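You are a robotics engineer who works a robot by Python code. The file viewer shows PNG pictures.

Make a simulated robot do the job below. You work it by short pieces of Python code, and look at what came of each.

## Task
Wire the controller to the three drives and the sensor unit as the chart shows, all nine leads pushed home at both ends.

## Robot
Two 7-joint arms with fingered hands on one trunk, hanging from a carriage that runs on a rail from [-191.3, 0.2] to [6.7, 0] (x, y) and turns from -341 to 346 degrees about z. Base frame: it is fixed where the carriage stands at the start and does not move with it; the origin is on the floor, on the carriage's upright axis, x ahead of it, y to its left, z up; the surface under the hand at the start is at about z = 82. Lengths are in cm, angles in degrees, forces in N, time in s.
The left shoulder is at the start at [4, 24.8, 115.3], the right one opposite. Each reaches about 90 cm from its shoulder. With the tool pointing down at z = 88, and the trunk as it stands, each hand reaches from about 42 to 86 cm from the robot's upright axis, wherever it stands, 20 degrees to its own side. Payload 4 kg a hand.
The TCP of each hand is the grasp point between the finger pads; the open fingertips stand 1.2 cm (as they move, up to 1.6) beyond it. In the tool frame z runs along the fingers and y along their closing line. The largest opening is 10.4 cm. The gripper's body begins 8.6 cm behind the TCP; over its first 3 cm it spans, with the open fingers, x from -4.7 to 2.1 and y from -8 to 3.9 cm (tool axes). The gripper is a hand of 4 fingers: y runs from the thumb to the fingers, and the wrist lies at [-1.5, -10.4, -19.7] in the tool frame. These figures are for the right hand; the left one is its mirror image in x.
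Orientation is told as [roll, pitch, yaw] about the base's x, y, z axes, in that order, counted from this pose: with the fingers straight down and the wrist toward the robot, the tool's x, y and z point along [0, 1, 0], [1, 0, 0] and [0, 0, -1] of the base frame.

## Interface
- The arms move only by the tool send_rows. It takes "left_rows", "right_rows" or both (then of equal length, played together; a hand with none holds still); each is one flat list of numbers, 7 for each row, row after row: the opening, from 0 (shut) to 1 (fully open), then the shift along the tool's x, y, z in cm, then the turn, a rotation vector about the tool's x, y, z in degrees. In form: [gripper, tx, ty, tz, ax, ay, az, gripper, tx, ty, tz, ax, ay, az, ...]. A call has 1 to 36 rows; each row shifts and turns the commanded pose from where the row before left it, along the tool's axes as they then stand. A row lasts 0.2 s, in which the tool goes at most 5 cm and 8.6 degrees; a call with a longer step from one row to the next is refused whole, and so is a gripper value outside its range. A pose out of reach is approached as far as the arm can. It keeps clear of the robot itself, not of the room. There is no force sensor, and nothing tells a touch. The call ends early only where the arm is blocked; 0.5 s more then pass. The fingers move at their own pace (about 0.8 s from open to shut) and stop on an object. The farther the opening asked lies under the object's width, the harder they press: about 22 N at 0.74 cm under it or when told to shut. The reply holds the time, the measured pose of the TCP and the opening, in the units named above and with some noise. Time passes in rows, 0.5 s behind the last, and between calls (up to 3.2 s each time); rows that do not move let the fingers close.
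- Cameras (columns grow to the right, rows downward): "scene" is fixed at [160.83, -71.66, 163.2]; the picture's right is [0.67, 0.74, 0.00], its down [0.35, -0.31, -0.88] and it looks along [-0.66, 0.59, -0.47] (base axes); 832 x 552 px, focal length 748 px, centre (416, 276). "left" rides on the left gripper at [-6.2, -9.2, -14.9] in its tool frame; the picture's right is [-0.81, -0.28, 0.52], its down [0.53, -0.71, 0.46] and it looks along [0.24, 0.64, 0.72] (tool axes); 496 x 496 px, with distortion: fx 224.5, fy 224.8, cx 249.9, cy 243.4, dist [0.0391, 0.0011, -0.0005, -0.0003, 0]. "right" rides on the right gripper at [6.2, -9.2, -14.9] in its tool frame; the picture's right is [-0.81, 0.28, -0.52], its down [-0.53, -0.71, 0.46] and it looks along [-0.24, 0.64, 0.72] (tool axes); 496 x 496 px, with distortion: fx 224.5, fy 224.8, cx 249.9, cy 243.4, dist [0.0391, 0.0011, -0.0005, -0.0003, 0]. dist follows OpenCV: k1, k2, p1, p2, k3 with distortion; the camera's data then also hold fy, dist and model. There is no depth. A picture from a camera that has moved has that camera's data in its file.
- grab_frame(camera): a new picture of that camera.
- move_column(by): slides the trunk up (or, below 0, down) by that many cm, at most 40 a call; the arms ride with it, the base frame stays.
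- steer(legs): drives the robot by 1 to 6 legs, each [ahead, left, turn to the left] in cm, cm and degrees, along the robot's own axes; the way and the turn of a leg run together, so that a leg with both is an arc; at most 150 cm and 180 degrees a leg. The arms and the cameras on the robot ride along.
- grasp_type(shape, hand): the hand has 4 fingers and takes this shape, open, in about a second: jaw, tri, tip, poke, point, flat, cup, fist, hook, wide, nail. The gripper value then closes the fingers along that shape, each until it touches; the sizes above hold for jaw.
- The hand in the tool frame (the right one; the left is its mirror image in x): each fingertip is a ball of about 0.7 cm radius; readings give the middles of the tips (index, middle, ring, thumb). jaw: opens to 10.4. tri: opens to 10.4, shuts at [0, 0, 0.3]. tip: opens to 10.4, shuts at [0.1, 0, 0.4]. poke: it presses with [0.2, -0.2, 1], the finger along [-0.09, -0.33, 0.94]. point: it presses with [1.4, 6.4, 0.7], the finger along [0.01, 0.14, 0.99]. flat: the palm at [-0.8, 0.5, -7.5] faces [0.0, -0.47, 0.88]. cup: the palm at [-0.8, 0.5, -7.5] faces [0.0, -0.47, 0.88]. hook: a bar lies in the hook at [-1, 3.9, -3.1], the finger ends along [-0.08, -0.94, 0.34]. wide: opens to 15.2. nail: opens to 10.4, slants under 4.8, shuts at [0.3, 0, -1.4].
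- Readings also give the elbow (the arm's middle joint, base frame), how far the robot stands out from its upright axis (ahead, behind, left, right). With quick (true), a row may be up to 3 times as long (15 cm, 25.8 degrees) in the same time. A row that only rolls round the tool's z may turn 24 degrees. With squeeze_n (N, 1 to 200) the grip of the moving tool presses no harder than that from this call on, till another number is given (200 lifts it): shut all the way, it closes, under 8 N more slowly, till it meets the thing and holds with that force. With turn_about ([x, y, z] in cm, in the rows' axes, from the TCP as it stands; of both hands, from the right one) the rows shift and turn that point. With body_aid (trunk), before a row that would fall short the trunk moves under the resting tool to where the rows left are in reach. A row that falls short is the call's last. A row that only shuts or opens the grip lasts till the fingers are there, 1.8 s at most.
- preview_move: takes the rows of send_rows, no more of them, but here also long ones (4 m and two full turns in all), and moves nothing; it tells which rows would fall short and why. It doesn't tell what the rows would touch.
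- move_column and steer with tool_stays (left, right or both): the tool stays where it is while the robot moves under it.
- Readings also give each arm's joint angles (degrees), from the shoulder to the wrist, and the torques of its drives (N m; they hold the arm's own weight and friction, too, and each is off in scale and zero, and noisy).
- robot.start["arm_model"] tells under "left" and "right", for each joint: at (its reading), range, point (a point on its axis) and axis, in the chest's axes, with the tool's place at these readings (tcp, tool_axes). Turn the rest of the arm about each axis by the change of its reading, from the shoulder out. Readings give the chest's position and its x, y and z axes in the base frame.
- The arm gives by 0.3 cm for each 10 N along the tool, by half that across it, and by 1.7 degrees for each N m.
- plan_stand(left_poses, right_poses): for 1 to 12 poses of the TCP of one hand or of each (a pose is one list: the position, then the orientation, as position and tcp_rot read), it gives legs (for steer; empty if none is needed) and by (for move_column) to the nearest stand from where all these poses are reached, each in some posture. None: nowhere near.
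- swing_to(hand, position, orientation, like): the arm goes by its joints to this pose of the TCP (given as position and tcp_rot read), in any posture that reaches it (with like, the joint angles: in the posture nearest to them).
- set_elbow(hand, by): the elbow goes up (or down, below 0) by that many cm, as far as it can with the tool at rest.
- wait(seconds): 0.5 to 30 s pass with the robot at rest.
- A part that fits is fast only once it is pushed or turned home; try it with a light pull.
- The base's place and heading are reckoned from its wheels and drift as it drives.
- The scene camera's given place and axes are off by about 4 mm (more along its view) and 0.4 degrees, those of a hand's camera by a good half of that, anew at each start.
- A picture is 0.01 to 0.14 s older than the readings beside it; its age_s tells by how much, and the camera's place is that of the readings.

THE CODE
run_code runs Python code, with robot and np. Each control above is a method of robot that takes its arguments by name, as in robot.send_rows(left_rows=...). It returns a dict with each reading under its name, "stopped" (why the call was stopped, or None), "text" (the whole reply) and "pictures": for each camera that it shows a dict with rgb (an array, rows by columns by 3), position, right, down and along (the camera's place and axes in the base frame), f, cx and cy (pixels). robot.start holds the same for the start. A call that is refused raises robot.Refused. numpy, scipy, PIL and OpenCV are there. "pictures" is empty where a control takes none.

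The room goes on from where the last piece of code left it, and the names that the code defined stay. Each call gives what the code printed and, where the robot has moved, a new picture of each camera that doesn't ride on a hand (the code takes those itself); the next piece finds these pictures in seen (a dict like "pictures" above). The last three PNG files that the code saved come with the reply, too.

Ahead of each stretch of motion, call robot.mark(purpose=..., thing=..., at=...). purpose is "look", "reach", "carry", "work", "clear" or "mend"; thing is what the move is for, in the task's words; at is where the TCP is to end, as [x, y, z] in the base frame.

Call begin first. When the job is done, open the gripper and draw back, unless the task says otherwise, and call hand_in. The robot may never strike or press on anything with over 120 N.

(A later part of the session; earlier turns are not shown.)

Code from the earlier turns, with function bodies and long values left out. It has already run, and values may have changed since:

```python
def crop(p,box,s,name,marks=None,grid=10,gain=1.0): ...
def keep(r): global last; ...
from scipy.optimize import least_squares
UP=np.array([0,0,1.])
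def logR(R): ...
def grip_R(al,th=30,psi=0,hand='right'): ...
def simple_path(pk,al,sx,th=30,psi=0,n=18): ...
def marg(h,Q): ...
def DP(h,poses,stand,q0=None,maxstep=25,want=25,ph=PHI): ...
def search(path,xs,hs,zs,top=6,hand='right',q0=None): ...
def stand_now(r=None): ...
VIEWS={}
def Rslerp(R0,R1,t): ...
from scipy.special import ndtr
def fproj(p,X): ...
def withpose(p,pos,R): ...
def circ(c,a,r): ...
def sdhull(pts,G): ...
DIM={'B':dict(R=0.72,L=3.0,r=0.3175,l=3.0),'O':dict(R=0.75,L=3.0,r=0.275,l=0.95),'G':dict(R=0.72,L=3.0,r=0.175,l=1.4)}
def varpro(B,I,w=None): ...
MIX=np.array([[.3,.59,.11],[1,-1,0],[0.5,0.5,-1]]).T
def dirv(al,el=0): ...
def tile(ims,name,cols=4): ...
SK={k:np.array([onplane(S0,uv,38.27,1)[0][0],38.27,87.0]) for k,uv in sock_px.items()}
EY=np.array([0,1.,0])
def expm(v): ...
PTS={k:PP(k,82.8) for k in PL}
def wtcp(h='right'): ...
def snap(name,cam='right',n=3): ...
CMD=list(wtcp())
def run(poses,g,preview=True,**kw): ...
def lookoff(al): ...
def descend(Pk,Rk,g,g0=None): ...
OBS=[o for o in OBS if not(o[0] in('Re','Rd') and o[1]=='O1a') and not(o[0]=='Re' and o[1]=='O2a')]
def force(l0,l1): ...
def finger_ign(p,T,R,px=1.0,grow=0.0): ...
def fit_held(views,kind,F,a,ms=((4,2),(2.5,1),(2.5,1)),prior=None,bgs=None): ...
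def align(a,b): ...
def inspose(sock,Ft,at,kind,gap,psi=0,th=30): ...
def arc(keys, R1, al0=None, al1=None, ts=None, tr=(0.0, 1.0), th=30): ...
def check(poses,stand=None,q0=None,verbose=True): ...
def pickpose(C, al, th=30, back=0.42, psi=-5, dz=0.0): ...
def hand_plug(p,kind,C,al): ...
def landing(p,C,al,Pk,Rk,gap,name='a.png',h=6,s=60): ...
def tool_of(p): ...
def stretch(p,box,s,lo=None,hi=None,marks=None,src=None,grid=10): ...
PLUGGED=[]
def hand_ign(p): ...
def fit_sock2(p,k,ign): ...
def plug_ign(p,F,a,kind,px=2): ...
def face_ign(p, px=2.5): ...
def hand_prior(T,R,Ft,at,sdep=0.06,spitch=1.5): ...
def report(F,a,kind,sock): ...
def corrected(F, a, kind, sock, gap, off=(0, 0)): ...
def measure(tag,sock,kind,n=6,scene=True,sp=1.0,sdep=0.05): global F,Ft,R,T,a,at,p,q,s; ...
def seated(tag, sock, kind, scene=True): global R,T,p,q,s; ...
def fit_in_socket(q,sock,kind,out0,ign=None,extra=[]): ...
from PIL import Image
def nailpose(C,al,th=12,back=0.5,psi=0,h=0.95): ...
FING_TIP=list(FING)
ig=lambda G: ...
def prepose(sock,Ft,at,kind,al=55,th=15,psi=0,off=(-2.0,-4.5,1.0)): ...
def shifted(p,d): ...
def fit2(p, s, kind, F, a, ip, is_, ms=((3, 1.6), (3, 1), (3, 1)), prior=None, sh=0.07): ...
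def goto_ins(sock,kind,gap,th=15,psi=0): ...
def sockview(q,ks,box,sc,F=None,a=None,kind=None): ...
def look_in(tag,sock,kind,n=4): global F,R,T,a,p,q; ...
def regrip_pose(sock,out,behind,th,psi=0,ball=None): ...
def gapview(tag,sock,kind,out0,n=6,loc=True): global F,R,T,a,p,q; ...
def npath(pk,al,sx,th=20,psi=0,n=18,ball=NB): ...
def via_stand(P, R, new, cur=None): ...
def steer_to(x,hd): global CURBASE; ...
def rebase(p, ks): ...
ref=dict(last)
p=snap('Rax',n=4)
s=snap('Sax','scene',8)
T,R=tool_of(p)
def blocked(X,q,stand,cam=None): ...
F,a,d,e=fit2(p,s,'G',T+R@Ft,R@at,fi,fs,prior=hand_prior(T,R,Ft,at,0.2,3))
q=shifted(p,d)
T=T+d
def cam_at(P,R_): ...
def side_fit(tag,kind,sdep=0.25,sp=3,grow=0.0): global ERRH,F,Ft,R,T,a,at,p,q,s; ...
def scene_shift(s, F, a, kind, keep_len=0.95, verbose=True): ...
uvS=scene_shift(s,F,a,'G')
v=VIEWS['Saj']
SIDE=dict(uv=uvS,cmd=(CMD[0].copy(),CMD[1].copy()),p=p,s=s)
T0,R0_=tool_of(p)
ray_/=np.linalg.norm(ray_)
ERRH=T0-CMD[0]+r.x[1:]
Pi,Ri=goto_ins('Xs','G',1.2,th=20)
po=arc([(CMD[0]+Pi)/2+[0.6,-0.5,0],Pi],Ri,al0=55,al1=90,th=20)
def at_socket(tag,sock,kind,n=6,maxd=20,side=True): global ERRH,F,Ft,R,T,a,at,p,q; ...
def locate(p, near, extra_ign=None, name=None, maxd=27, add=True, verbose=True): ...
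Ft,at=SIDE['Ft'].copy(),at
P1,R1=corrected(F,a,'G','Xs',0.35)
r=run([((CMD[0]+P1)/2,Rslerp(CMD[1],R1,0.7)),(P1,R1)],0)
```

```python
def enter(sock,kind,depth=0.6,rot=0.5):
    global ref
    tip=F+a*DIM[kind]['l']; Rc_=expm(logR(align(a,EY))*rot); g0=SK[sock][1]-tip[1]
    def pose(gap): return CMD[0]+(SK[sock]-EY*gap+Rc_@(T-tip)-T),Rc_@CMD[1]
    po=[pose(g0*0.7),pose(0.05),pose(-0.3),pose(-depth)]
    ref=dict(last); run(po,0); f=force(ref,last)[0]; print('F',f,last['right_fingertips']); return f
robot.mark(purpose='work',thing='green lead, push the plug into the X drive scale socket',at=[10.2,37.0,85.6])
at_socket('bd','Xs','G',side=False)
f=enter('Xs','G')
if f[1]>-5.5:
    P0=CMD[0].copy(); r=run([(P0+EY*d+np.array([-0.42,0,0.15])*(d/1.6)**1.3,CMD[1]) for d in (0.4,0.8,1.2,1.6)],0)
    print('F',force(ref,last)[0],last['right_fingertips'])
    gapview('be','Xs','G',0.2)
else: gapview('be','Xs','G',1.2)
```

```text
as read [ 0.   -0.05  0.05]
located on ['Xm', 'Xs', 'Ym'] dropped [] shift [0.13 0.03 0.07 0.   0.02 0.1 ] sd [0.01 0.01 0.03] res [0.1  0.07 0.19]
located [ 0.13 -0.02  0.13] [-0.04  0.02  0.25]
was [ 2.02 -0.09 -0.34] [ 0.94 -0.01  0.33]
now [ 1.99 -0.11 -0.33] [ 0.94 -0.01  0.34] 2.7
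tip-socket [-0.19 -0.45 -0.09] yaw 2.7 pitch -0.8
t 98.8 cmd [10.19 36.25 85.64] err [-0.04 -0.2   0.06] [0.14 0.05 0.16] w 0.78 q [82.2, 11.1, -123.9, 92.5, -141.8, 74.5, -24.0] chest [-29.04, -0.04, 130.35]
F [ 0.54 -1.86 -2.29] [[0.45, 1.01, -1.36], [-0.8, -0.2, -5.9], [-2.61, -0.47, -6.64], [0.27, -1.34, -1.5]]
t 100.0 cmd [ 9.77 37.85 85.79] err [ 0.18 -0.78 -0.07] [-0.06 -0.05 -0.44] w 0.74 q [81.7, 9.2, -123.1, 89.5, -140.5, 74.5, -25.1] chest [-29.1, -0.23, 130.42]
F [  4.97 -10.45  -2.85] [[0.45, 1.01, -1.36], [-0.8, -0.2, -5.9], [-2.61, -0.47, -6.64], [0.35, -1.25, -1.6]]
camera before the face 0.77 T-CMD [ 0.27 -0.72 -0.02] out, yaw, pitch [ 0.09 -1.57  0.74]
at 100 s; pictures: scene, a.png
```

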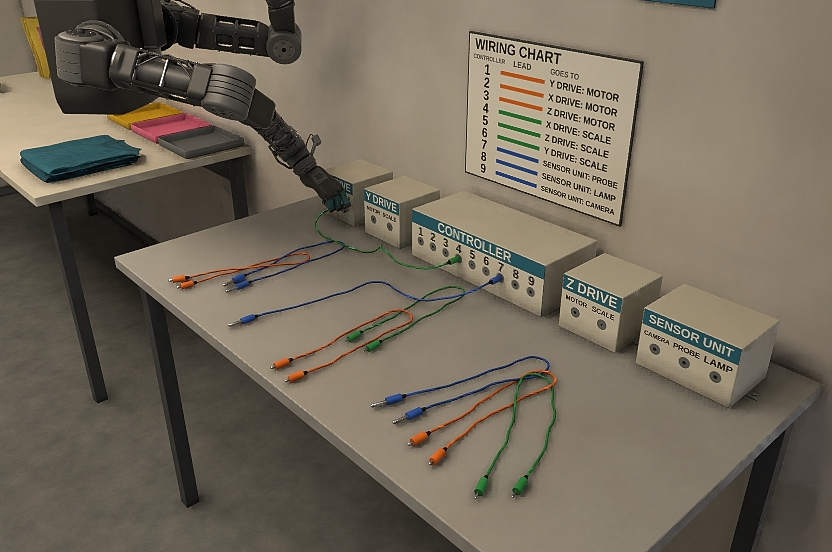

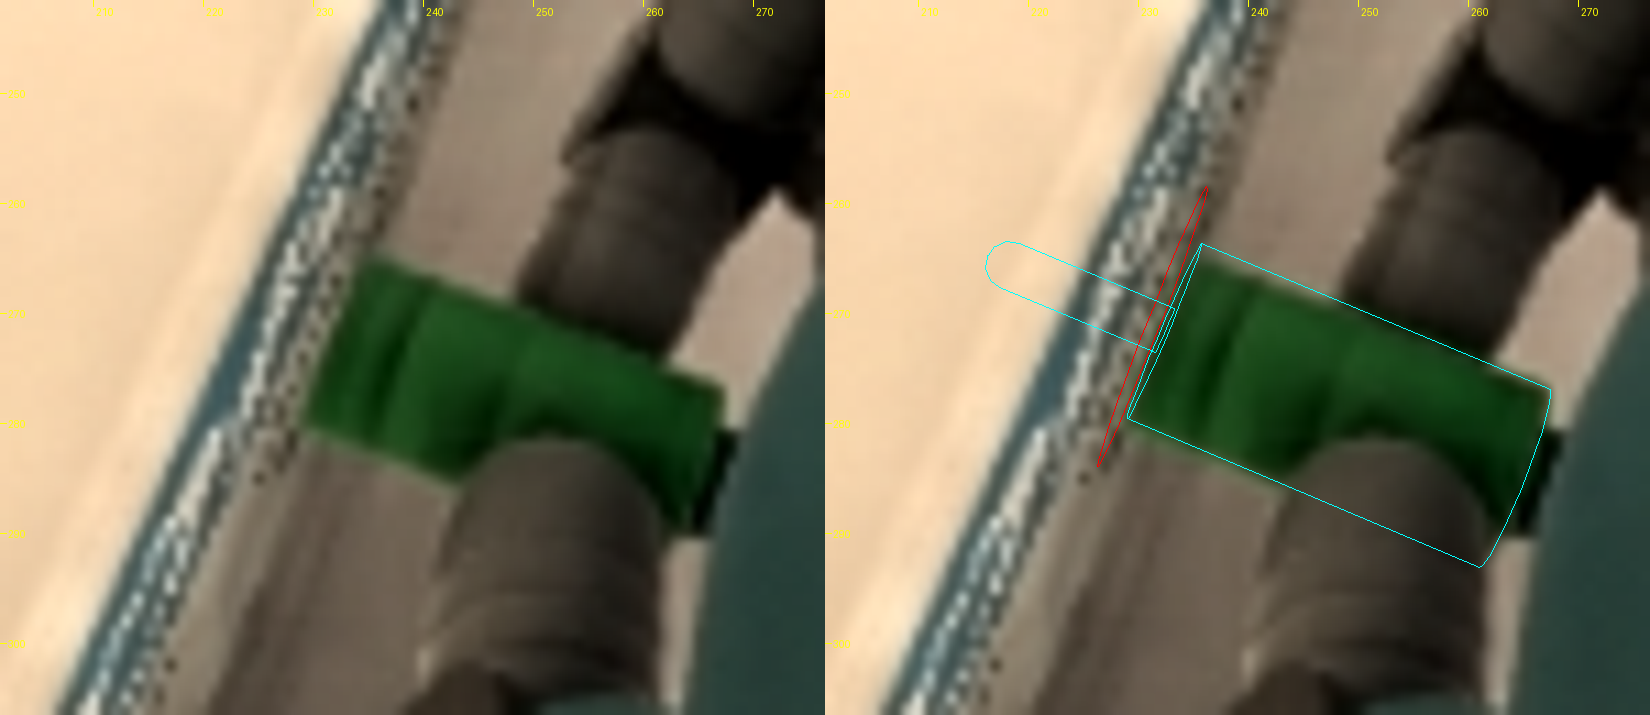

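```python
P0=CMD[0].copy(); r=run([(P0+np.array([0.08,0.25,-0.05]),CMD[1]),(P0+np.array([0.15,0.5,-0.1]),CMD[1])],0)
print('F',force(ref,last)[0],last['right_fingertips'])
gapview('bf','Xs','G',0.05); os_=Image.open('a.png').copy()
P1=CMD[0].copy(); r=run([(P1+np.array([0.1,-0.7,-0.02]),CMD[1]),(P1+np.array([0.25,-1.4,-0.05]),CMD[1])],0)
print('F',force(ref,last)[0],last['right_fingertips'])
gapview('bg','Xs','G',0.05); tile([os_,Image.open('a.png').copy()],'a.png',1)
```

```text
t 100.7 cmd [ 9.92 38.35 85.69] err [ 0.12 -1.24 -0.02] [-0.26  0.05 -0.34] w 0.78 q [81.6, 9.0, -123.0, 88.9, -140.3, 74.2, -25.5] chest [-29.08, -0.12, 130.39]
F [  3.14 -15.92  -1.85] [[0.31, 0.9, -1.44], [-0.8, -0.2, -5.9], [-2.61, -0.47, -6.64], [0.23, -1.26, -1.69]]
camera before the face 0.62 T-CMD [ 0.06 -1.05 -0.06] out, yaw, pitch [ 0.14 -5.63  0.2 ]
t 101.3 cmd [10.17 36.95 85.64] err [-0.11  0.19  0.08] [0.24 0.15 0.16] w 0.77 q [81.8, 10.1, -123.5, 90.7, -141.3, 74.1, -24.7] chest [-29.03, 0.03, 130.39]
F [ 1.46  2.89 -4.57] [[0.31, 0.9, -1.44], [-0.8, -0.2, -5.9], [-2.61, -0.47, -6.64], [0.29, -1.2, -1.65]]
located on ['Xm'] dropped [] shift [ 0.01  0.08  0.   -0.    0.   -0.02] sd [0.02 0.03 0.1 ] res [0.01]
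camera before the face 0.84 T-CMD [-0.13  0.32  0.12] out, yaw, pitch [-0.11 -2.35  0.96]
at 101 s; pictures: scene, a.png
```

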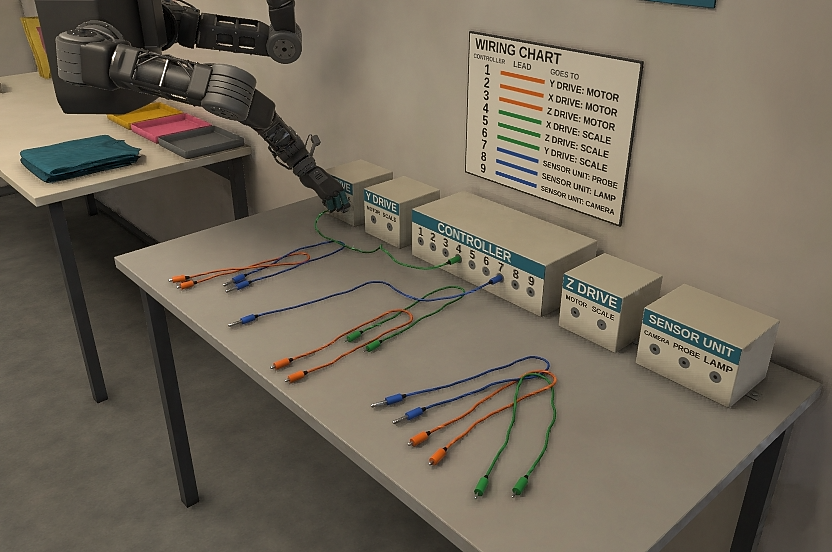

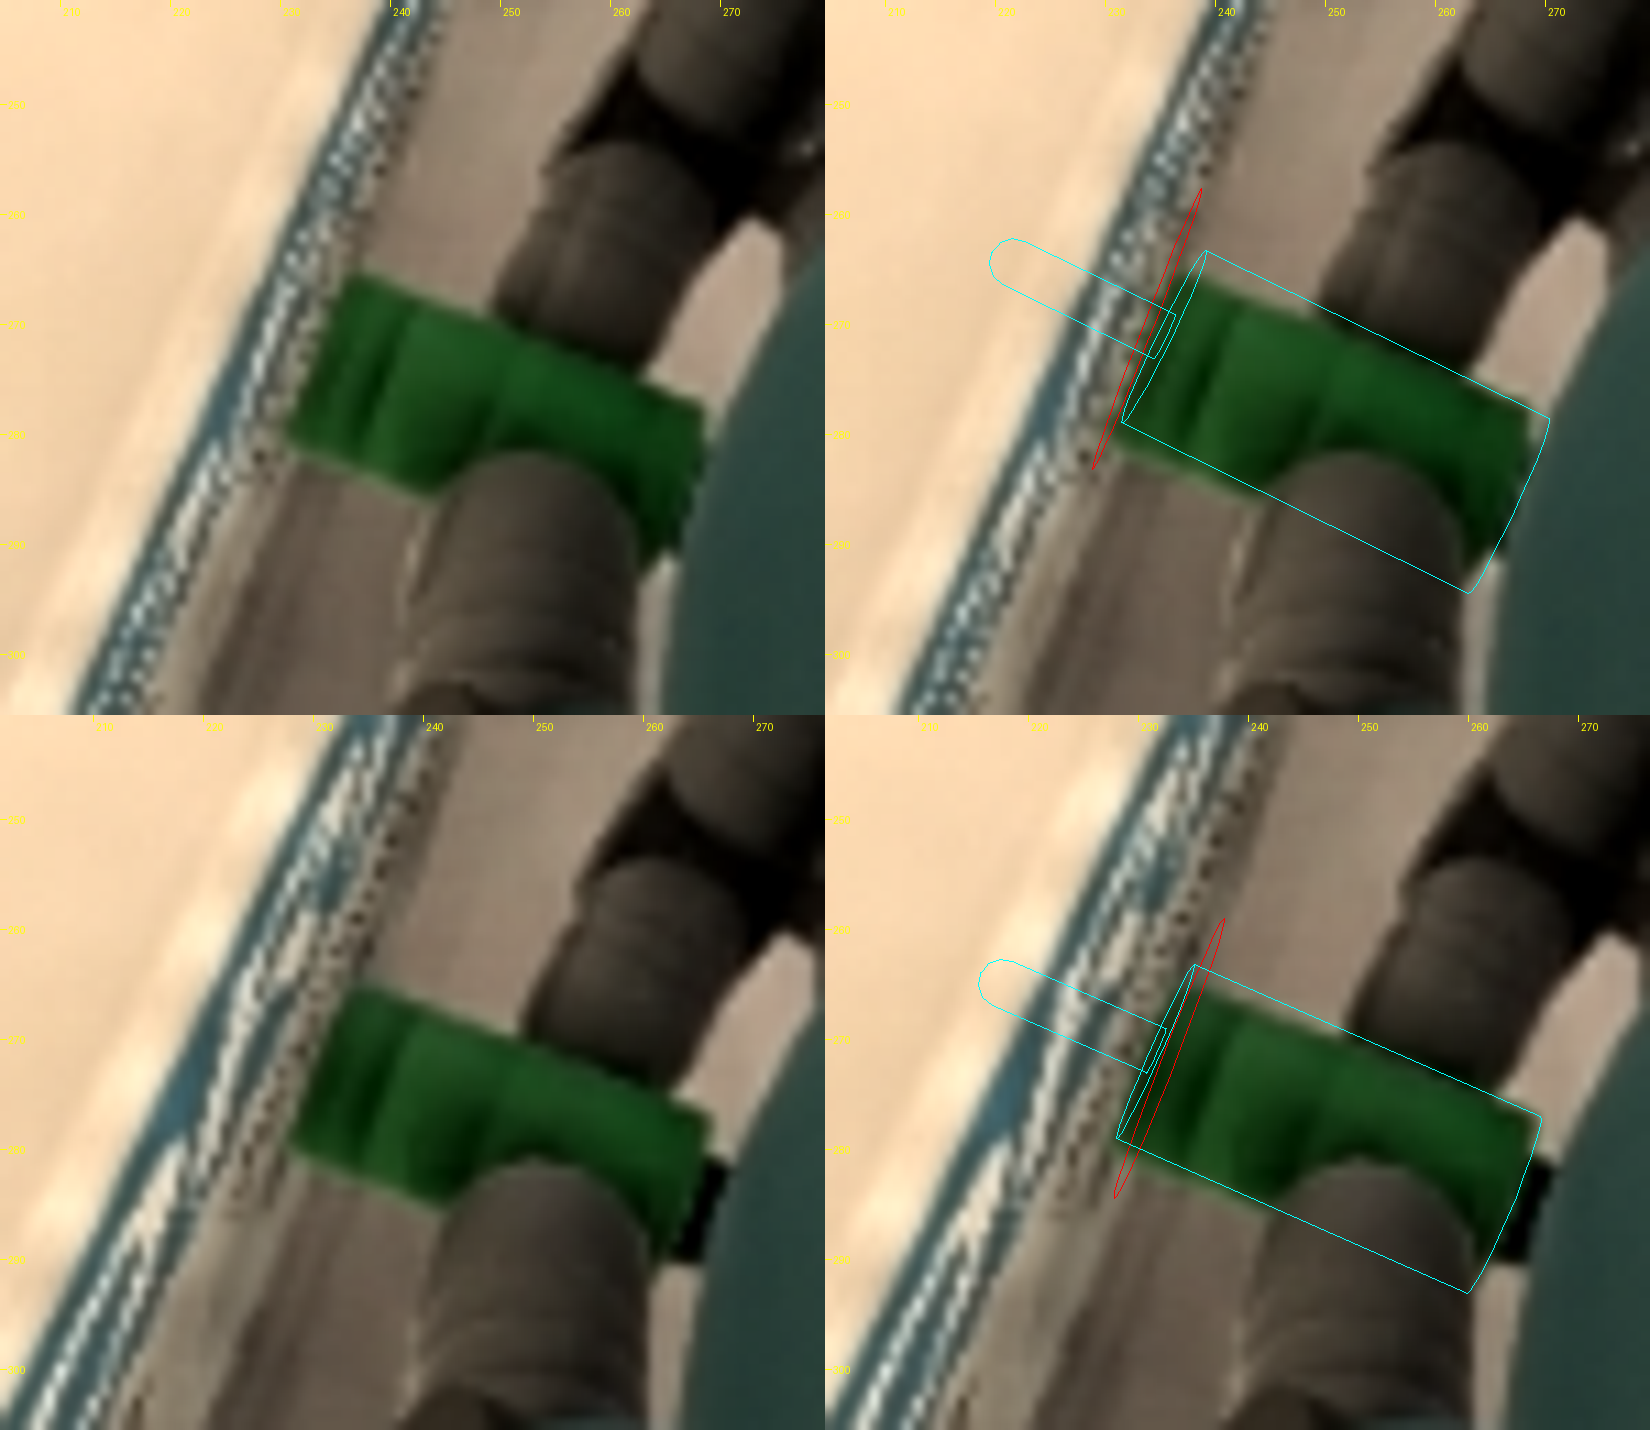

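```python
P0,R0_=CMD[0].copy(),CMD[1]
robot.mark(purpose='clear',thing='green lead, plug in the X drive scale socket',at=[float(v) for v in P0+[0,-4,3]])
r=run([(P0,R0_),(P0+[0,-1.3,1.0],R0_),(P0+[0,-3.5,2.2],R0_)],0.22)
def check_home(tag,sock,kind,n=6):
    global p,q,T,R,F,a
    p=snap('R'+tag,n=n); T,R=tool_of(p); pl=list(PLUGGED)
    if sock not in PLUGGED: PLUGGED.append(sock)
    q=locate(p,sock,plug_ign(p,SK[sock],EY,kind,2),None,maxd=20); PLUGGED[:]=pl; T,R=tool_of(q)
    x,(F,a)=fit_in_socket(q,sock,kind,0.1,hand_ign(q)); print('camera before the face %.2f'%(SK[sock][1]-q['position'][1]),'T-CMD',T-CMD[0],'out, yaw, pitch',x)
    c=np.round(fproj(q,F)[0]); box=(c[0]-20,c[1]-22,c[0]+40,c[1]+28)
    tile([stretch(q,box,14),sockview(q,[sock],box,14,SK[sock],EY,kind)],'a.png',2); return x[0]
check_home('bh','Xs','G')
```

```text
t 103.0 cmd [10.17 33.45 87.84] err [-0.19 -0.01  0.15] [0.14 0.05 0.16] w 2.32 q [85.3, 15.7, -124.1, 101.2, -142.2, 77.4, -22.3] chest [-29.04, 0.0, 130.39]
located on ['Xm', 'Ym', 'Ys'] dropped [] shift [ 0.1  -0.05  0.02  0.   -0.01  0.13] sd [0.01 0.01 0.04] res [0.02 0.04 0.04]
camera before the face 4.68 T-CMD [ 0.03 -0.    0.24] out, yaw, pitch [ 0.01 -0.16  1.51]
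at 103 s; pictures: scene, a.png
```

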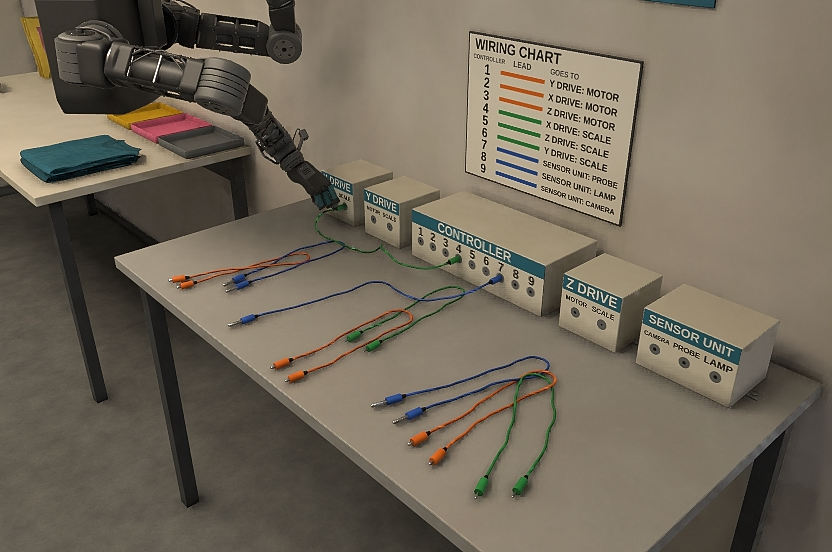

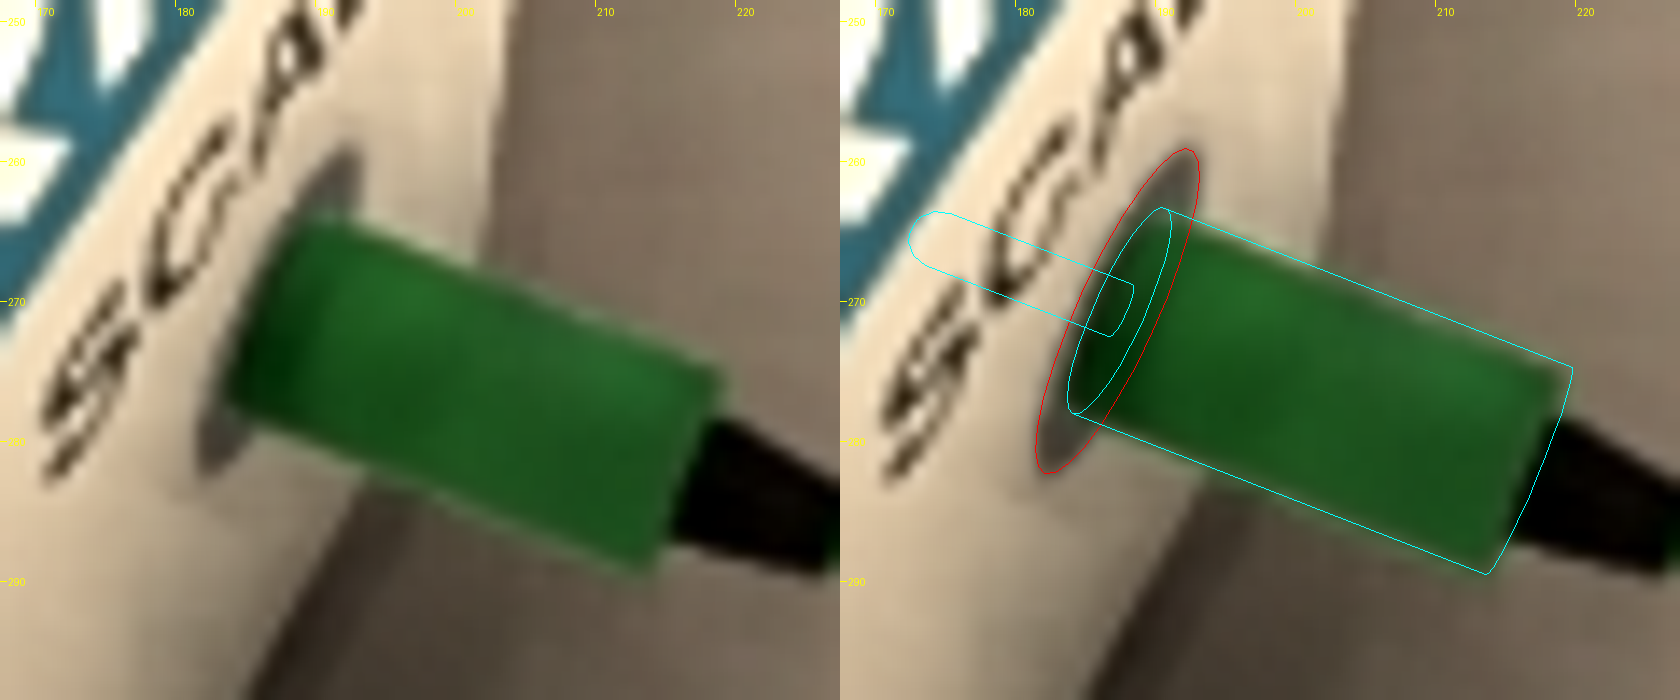

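```python
PLUGGED.append('Xs')
pl=snap('Lb','left',3); s=snap('Sbi','scene',30)
Image.fromarray(np.clip(p['flt']*1.15,0,255).astype(np.uint8)).resize((800,800),Image.BICUBIC).save('x1.png')
uv=fproj(s,np.array([17.5,12.5,82.]))[0]
Y=(s['flt']@MIX[:,0]); Yim=dict(s); Yim['flt']=np.repeat(Y[:,:,None],3,2)
tile([Image.open('x1.png').copy(),Image.fromarray(pl['rgb']).resize((800,800)),stretch(s,(uv[0]-32,uv[1]-20,uv[0]+28,uv[1]+20),15),stretch(Yim,(uv[0]-32,uv[1]-20,uv[0]+28,uv[1]+20),15)],'a.png',2)
import os; os.remove('x1.png')
```

```text
at 103 s; pictures: a.png
```

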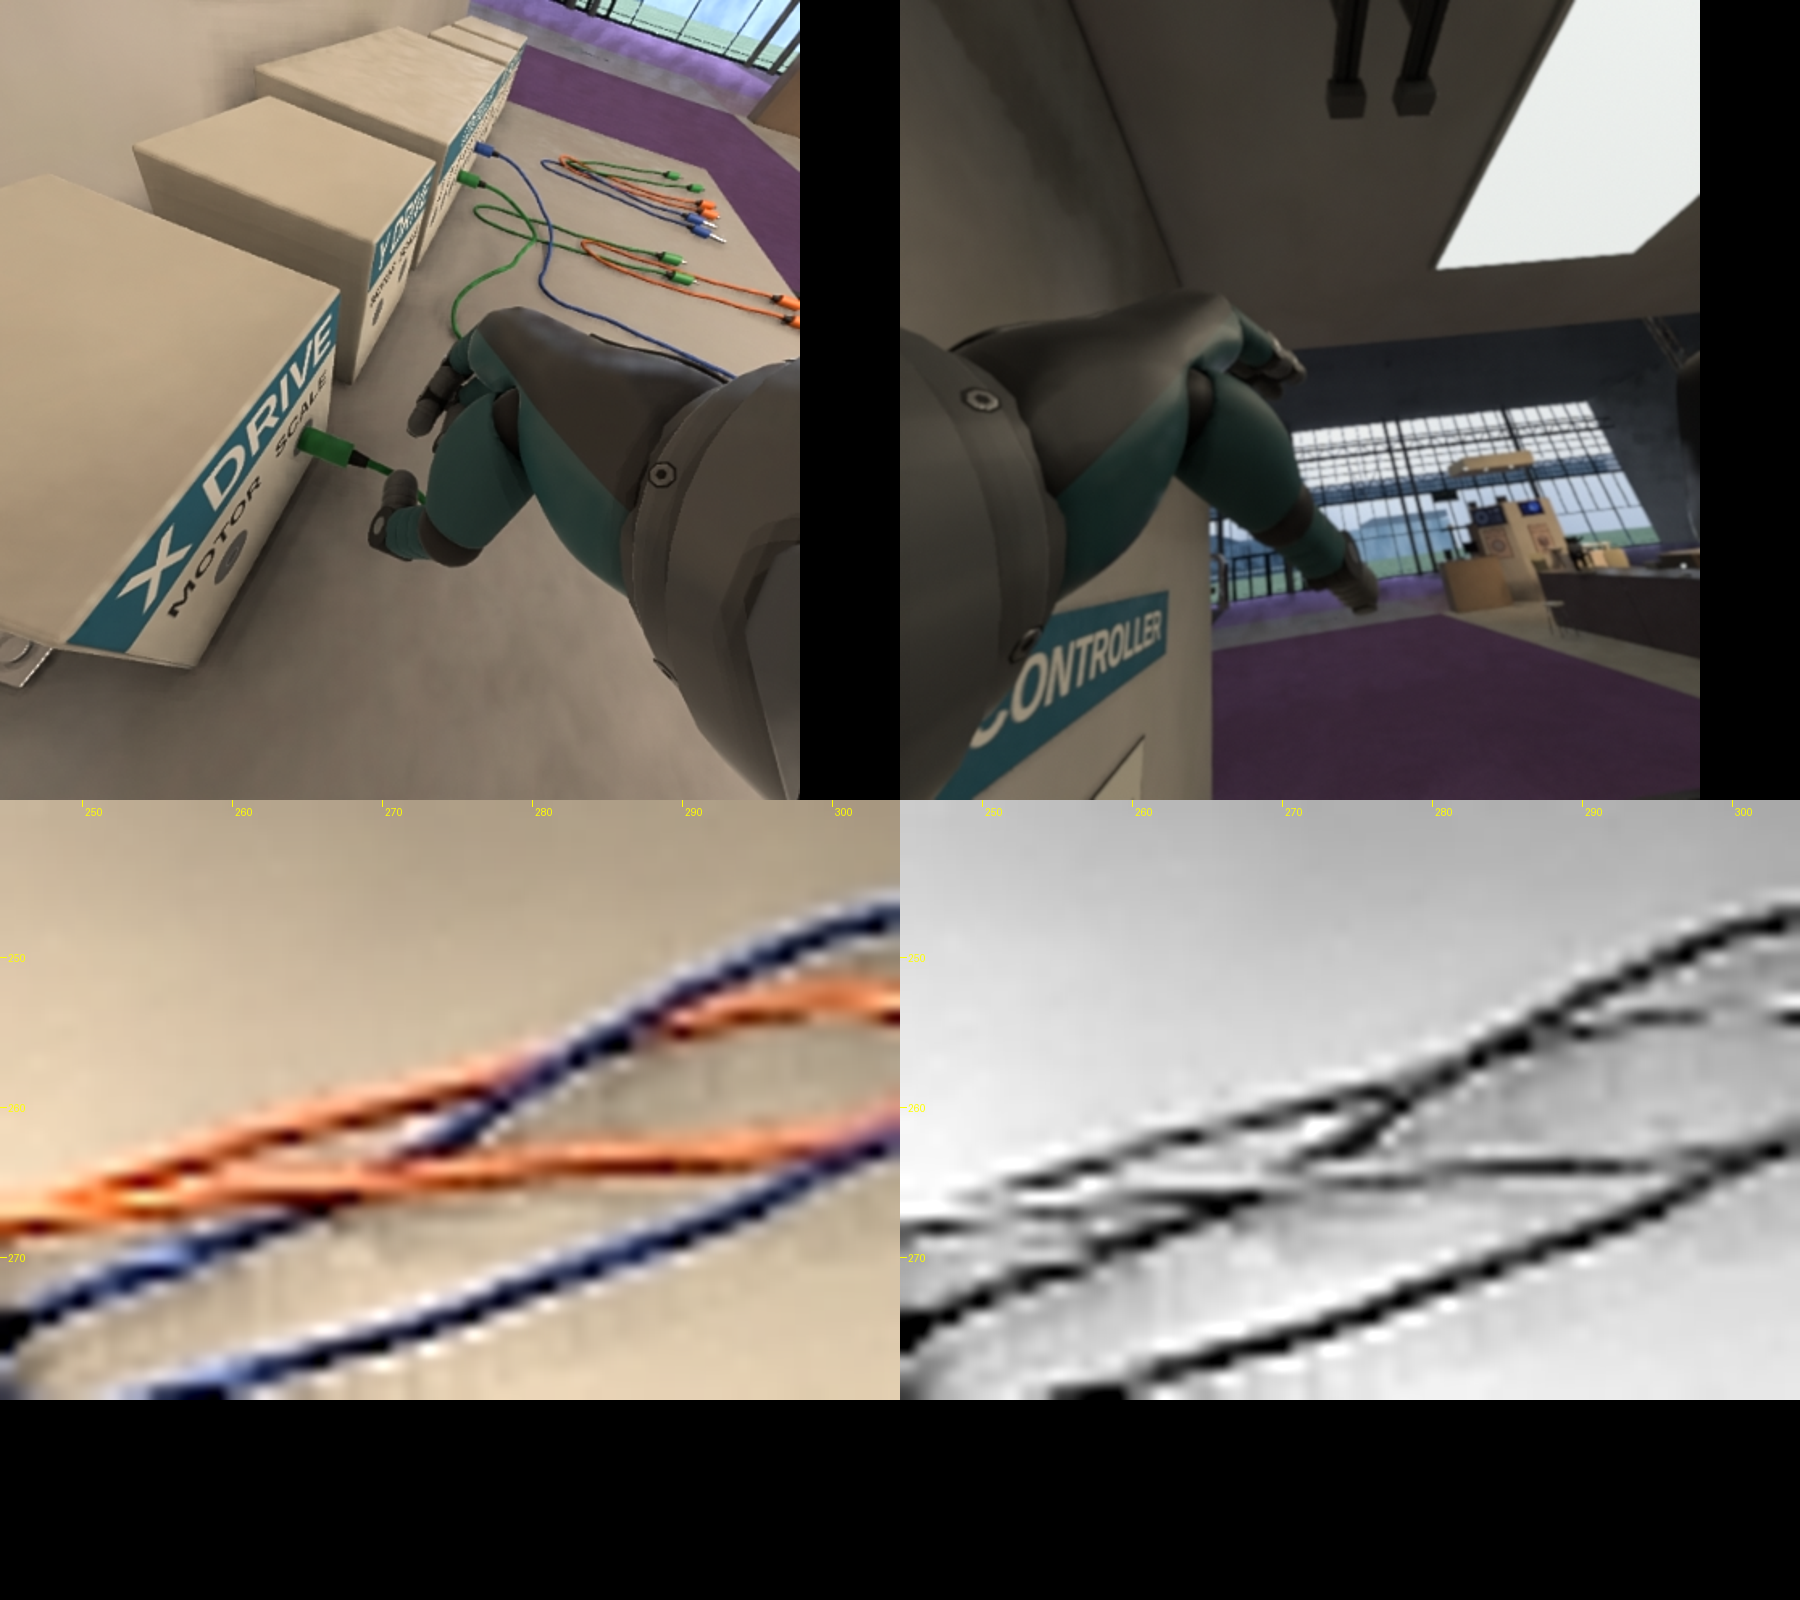

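```python
print('B1b->8'); r1=search(simple_path((23.4,-1.9),-73,70.1),[-10,-4,2,6.7],[20,30,45,60],[122,130],top=8)
print('O1a reloc'); 
def reloc_path(pk,al,to,al2,th=30,n=10): return [(np.array([pk[0]+(to[0]-pk[0])*t,pk[1]+(to[1]-pk[1])*t,83+10*np.sin(np.pi*t)]),grip_R(al+(al2-al)*t,th)) for t in np.linspace(0,1,n)]
r2=search(reloc_path((10.6,-10.1),-110,(30,-8),-70),[-10,-4,2,6.7],[20,30,45,60,75,90],[130],top=8)
print(CMD[0],stand_now())
```

```text
B1b->8
  882 (6.7, 30, 122) 17 [  82.   16. -123.  120.  -67.   71.  115.] [ 112.   -3. -125.  102.  -83.   97.   31.] [  90.   11. -123.   66. -132.   40.  -50.] [11.84  1.52 12.03]
  929 (6.7, 45, 122) 16 [  82.   29. -127.  128.  -72.   63.  124.] [ 113.   14. -129.  114.  -82.   98.   42.] [  94.   34. -126.   86. -142.   47.  -38.] [11.84  1.52 10.55]
  931 (2, 30, 122) 18 [  85.   20. -125.  117.  -65.   74.  108.] [ 112.   -0. -128.   98.  -85.   95.   25.] [  87.    8. -123.   54. -123.   34.  -61.] [11.84  1.52 12.43]
  938 (6.7, 30, 130) 15 [  71.   15. -125.  109.  -75.   72.  111.] [  97.   -3. -126.   96.  -94.   99.   34.] [  79.    6. -123.   54. -138.   35.  -47.] [11.84  1.52 13.07]
  947 (2, 45, 130) 16 [  69.   35. -124.  116.  -79.   69.  113.] [ 100.   18. -131.  106.  -96.   97.   38.] [  82.   29. -125.   67. -145.   36.  -39.] [11.84  1.52 16.17]
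  960 (6.7, 45, 130) 15 [  66.   30. -123.  117.  -82.   67.  120.] [  98.   14. -128.  108.  -93.  100.   45.] [  86.   28. -129.   76. -148.   42.  -29.] [11.84  1.52 14.9 ]
  994 (2, 45, 122) 14 [  81.   37. -124.  127.  -72.   70.  117.] [ 111.   20. -129.  112.  -88.  100.   35.] [  93.   33. -126.   77. -137.   41.  -44.] [11.84  1.52 13.53]
  1011 (-4, 45, 130) 16 [  73.   40. -125.  112.  -76.   72.  103.] [  98.   24. -130.  101. -102.   98.   29.] [  80.   25. -125.   50. -132.   27.  -53.] [11.84  1.52 17.28]
O1a reloc
  152 (-4, 20, 130) 20 [  64.   39. -121.  120.  -84.   63.  123.] [  79.   36. -115.  119.  -70.   86.  107.] [  74.   24. -121.   96.  -79.   90.   82.] [11.84  1.52 15.05]
  154 (2, 20, 130) 15 [  54.   38. -117.  124.  -95.   64.  133.] [  71.   35. -111.  126.  -76.   85.  117.] [  72.   23. -122.  103.  -80.   87.   91.] [11.83  1.51 10.68]
  157 (-10, 30, 130) 20 [  63.   52. -118.  120.   99.  -63.  -63.] [  80.   51. -114.  119.  109.  -87.  -78.] [  75.   37. -121.   96.  102.  -89. -102.] [11.84  1.53 16.28]
  158 (-4, 30, 130) 14 [  59.   49. -119.  125.   91.  -58.  -52.] [  77.   48. -115.  126.  107.  -82.  -69.] [  69.   38. -116.  104.   97.  -90.  -92.] [11.84  1.53 13.37]
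  158 (-10, 20, 130) 22 [  72.   39. -125.  114.  107.  -63.  -67.] [  86.   35. -119.  111.  115.  -87.  -83.] [  79.   22. -125.   86.  106.  -90. -108.] [11.85  1.53 16.49]
  165 (6.7, 20, 130) 11 [  45.   37. -114.  126. -104.   66.  140.] [  64.   33. -107.  129.  -82.   86.  125.] [  66.   23. -118.  108.  -85.   89.   98.] [11.83  1.51  7.04]
  186 (-10, 45, 130) 10 [  41.   70. -102.  127.   90.  -58.  -59.] [  66.   73. -105.  130.  103.  -85.  -74.] [ 55.  61. -99. 107.  91. -93. -96.] [11.84  1.52 14.83]
  194 (2, 30, 130) 9 [  48.   46. -114.  128. -101.   60.  138.] [  67.   46. -109.  132.  -80.   82.  122.] [  66.   36. -117.  110.  -85.   87.   97.] [11.83  1.51  8.23]
[10.17 33.45 87.84] (-29.04, 45.0, 130.39)
at 103 s; pictures: none, as the robot has not moved
```

```python
NEW=(1.0,30.0,stand_now()[2])
for nm,pa in (('B1b->8',simple_path((23.4,-1.9),-73,70.1)),('O1a',reloc_path((10.6,-10.1),-110,(30,-8),-70))):
    r=DP('right',pa,NEW); print(nm,r[0],marg('right',r[1]).min(),np.round(r[1][0]),np.round(r[1][-1]))
Pk,Rk=pickpose(PTS['B1b'],-73,psi=-1,dz=-0.2); Pl=Pk+lookoff(-73)+UP*2.5
Pv,Rv=via_stand(Pl,Rk,NEW); print(Pl,Pv)
P0=CMD[0].copy()
po=arc([P0+[-1,-4,3.5],(P0+Pv)/2+[0,-2,5],Pv],Rv,al0=90,al1=-58,th=30)
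c=check(po)
robot.mark(purpose='reach',thing='blue lead, plug for controller socket 8',at=[float(v) for v in Pk])
if c and c[0]<2000:
    r=run(po,0.22)
    r=keep(robot.grasp_type(shape='tip',hand='right')); FING=FING_TIP; print(r['time'],r['right_gripper_width'],wtcp()[0]-CMD[0])
    steer_to(NEW[0],NEW[1])
    p=snap('Rbj',n=6); s=snap('Sbj','scene',4)
    Image.fromarray(np.clip(p['flt']*1.15,0,255).astype(np.uint8)).resize((1240,1240),Image.BICUBIC).save('c.png')
```

```text
B1b->8 1141.5526168109423 17.399638951372367 [  70.   21. -122.  105.  -76.   78.  104.] [  73.    1. -118.   32. -124.   27.  -70.]
O1a 178.99849482479823 10.178855182793 [  48.   47. -114.  127.   80.  -60.  -44.] [  66.   36. -117.  109.   95.  -87.  -85.]
[23.84  2.19 88.97] [-7.55  8.02 88.97]
n 20 cost 502 margin 18 clear arm/hand/trunk [12.4   5.72 13.83] other arm 16.6 end q [  81.   16. -122.  107.  -65.   77.  105.]
t 107.5 cmd [-7.55  8.02 88.97] err [0.09 0.01 0.27] [ 0.02 -0.22 -0.24] w 2.31 q [72.8, 19.6, -113.1, 106.9, -72.3, 85.6, 108.7] chest [-29.05, 0.03, 130.15]
108.4 9.5 [0.09 0.06 0.28]
110.8 None [0.14, -0.14, 30.0] [0.42, -0.13, 130.23] tcp [23.19  2.14 89.07]
at 111 s; pictures: scene, c.png
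```

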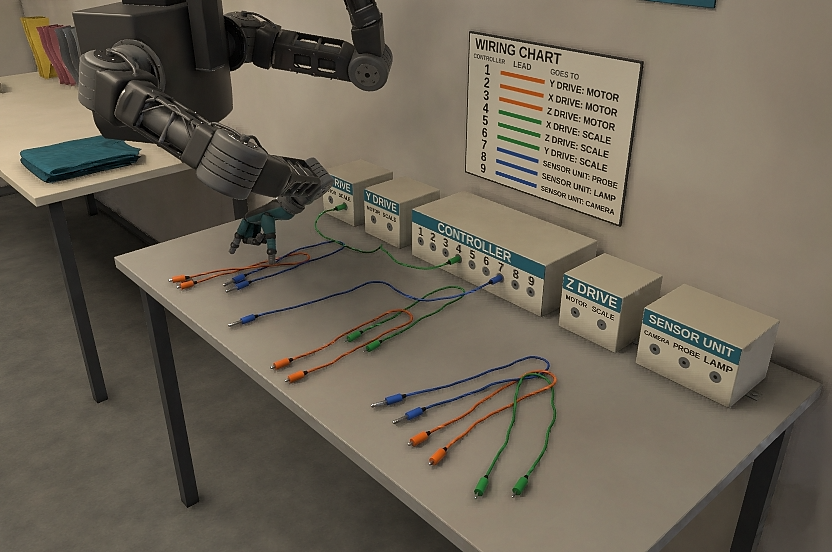

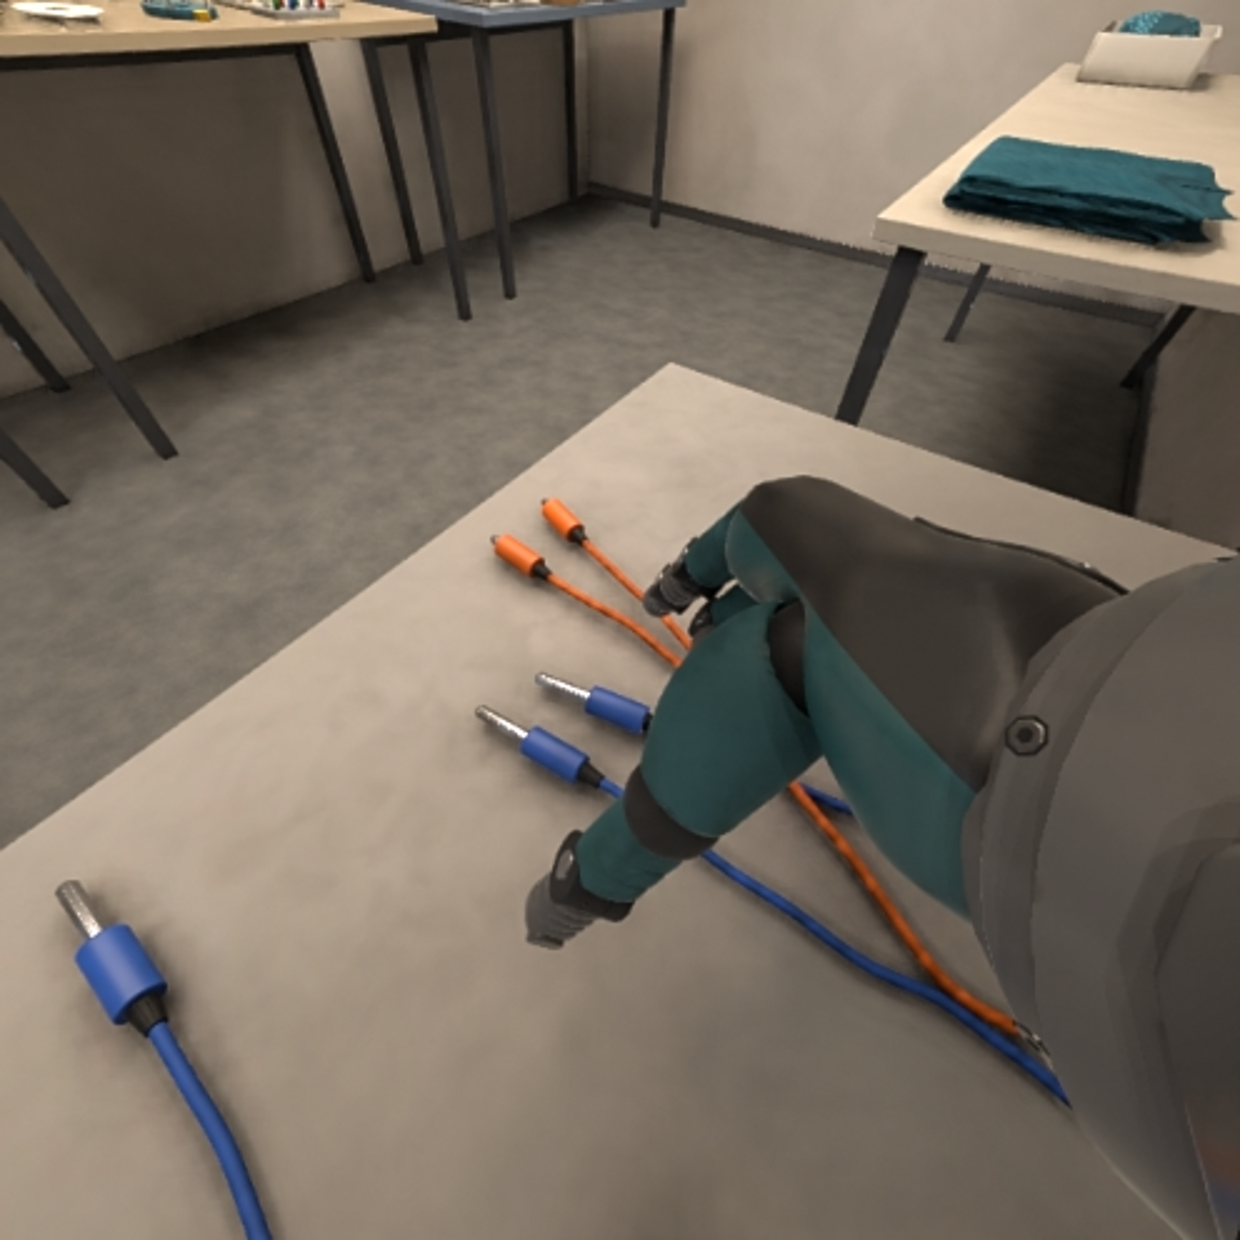

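```python
p=rebase(p,['B1a','B1b','B2a','O1a','O1b'])
T,R=tool_of(p); ERR=T-CMD[0]; print(ERR,np.degrees(logR(R@CMD[1].T)))
KIND='B'; C,al,e=hand_plug(p,'B',PTS['B1b'],-73); print(C,al,e)
Pk,Rk=pickpose(C,al,psi=-1,dz=-0.2)
Ft_t,at_t=np.array([1.3,0.05,1.7]),np.array([0.89,-0.04,0.45]); at_t/=np.linalg.norm(at_t)
for zc in (130.2,127,124):
    st_=(stand_now()[0],30,zc); Pi,Ri=inspose('8',Ft_t,at_t,'B',-4.2)
    pa=[(Pk,Rk)]+simple_path(C,al,70.1)[1:-1]+[(Pi,Ri)]; r=DP('right',pa,st_); print(zc,None if r is None else (round(r[0]),marg('right',r[1]).min(),np.round(r[1][0]),np.round(r[1][-1])))
landing(p,C,al,Pk,Rk,2.1)
```

```text
B1a [0.05 0.07 0.  ] al -81.1 (-79.4) e 2.8
B1b [-0.43  0.83  0.  ] al -86.0 (-72.9) e 3.9
B2a [-0.1  -0.16  0.  ] al -94.3 (-89.5) e 5.8
O1a [-0.2  -0.13  0.  ] al -110.1 (-110.6) e 7.5
O1b [-0.13 -0.18  0.  ] al -96.6 (-94.2) e 6.9
base [ 0.17 -0.25 -0.33] res [ 2.7 -1.6 -3.   7.6  0.6 -4.  -0.2 -1.8  0.2 -2.4]
[0.03 0.12 0.17] [-0.16 -0.06  0.03]
[23.38 -1.23 82.39] -86.91321749771735 4.213535189135979
130.2 None
127 None
124 (101498, np.float64(13.97201888283189), array([  81.,   26., -122.,  113.,  -65.,   71.,  112.]), array([  75.,   -3., -100.,   28., -127.,   39.,  -84.]))
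at 111 s; pictures: a.png
```

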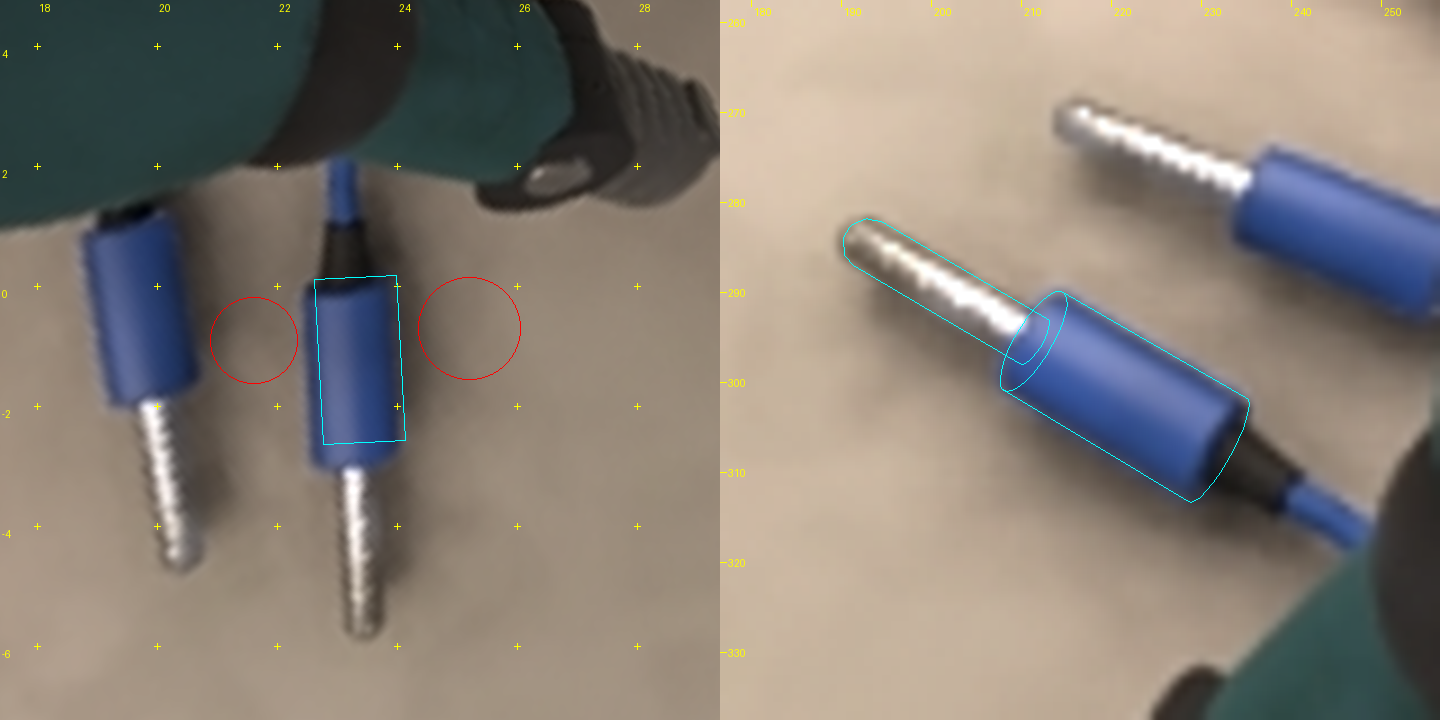

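```python
p=rebase(p,['B1a','B2a','O1a','O1b']); T,R=tool_of(p); ERR=T-CMD[0]
C,al,e=hand_plug(p,'B',C,al); print(C,al,e,ERR)
Pk,Rk=pickpose(C,al,psi=-1,dz=-0.2); Pk=Pk-(ERR-[0,0,0.14])   # the height was tuned with 0.14 of book error
ref=dict(last)
po=descend(Pk,Rk,0.21); po=[(CMD[0]+(po[0][0]-CMD[0])*t,Rslerp(CMD[1],Rk,t*0.6)) for t in (0.2,0.45,0.72)]+[(po[0][0],Rslerp(CMD[1],Rk,0.75))]+po[1:]
r=run(po,0.2,squeeze_n=200)
print(force(ref,last)[0], last['right_fingertips'])
p=snap('Rbk',n=3); s=snap('Sbk','scene',4); c2=np.round(fproj(s,C)[0])
tile([crop(p,(190,235,290,335),8,None,gain=1.3),crop(s,(c2[0]-25,c2[1]-25,c2[0]+35,c2[1]+15),14,None,gain=1.5)],'a.png',2)
```

```text
B1a [ 0.25 -0.14  0.  ] al -81.5 (-79.4) e 2.9
B2a [ 0.06 -0.44  0.  ] al -94.5 (-89.5) e 5.8
O1a [-0.04 -0.32  0.  ] al -110.4 (-110.6) e 7.5
O1b [ 0.03 -0.38  0.  ] al -96.8 (-94.2) e 6.9
base [ 0.01 -0.17  0.1 ] res [ 1.   1.  -0.3 -0.7 -0.7 -0.9 -0.3 -1.2]
[23.22 -0.98 82.39] -86.5012301552827 4.213452923954404 [0.03 0.12 0.17]
t 112.6 cmd [23.05 -0.31 82.84] err [0.1  0.46 0.34] [-0.19 -0.11 -0.1 ] w 2.11 q [66.8, 25.6, -115.5, 103.3, -75.3, 76.2, 110.5] chest [0.49, 0.1, 130.23]
[1.02 0.4  9.16] [[0.07, 1.38, 0.37], [-0.96, -0.42, -4.71], [-2.48, -0.77, -5.58], [0.08, -1.62, 0.22]]
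at 113 s; pictures: scene, a.png
```

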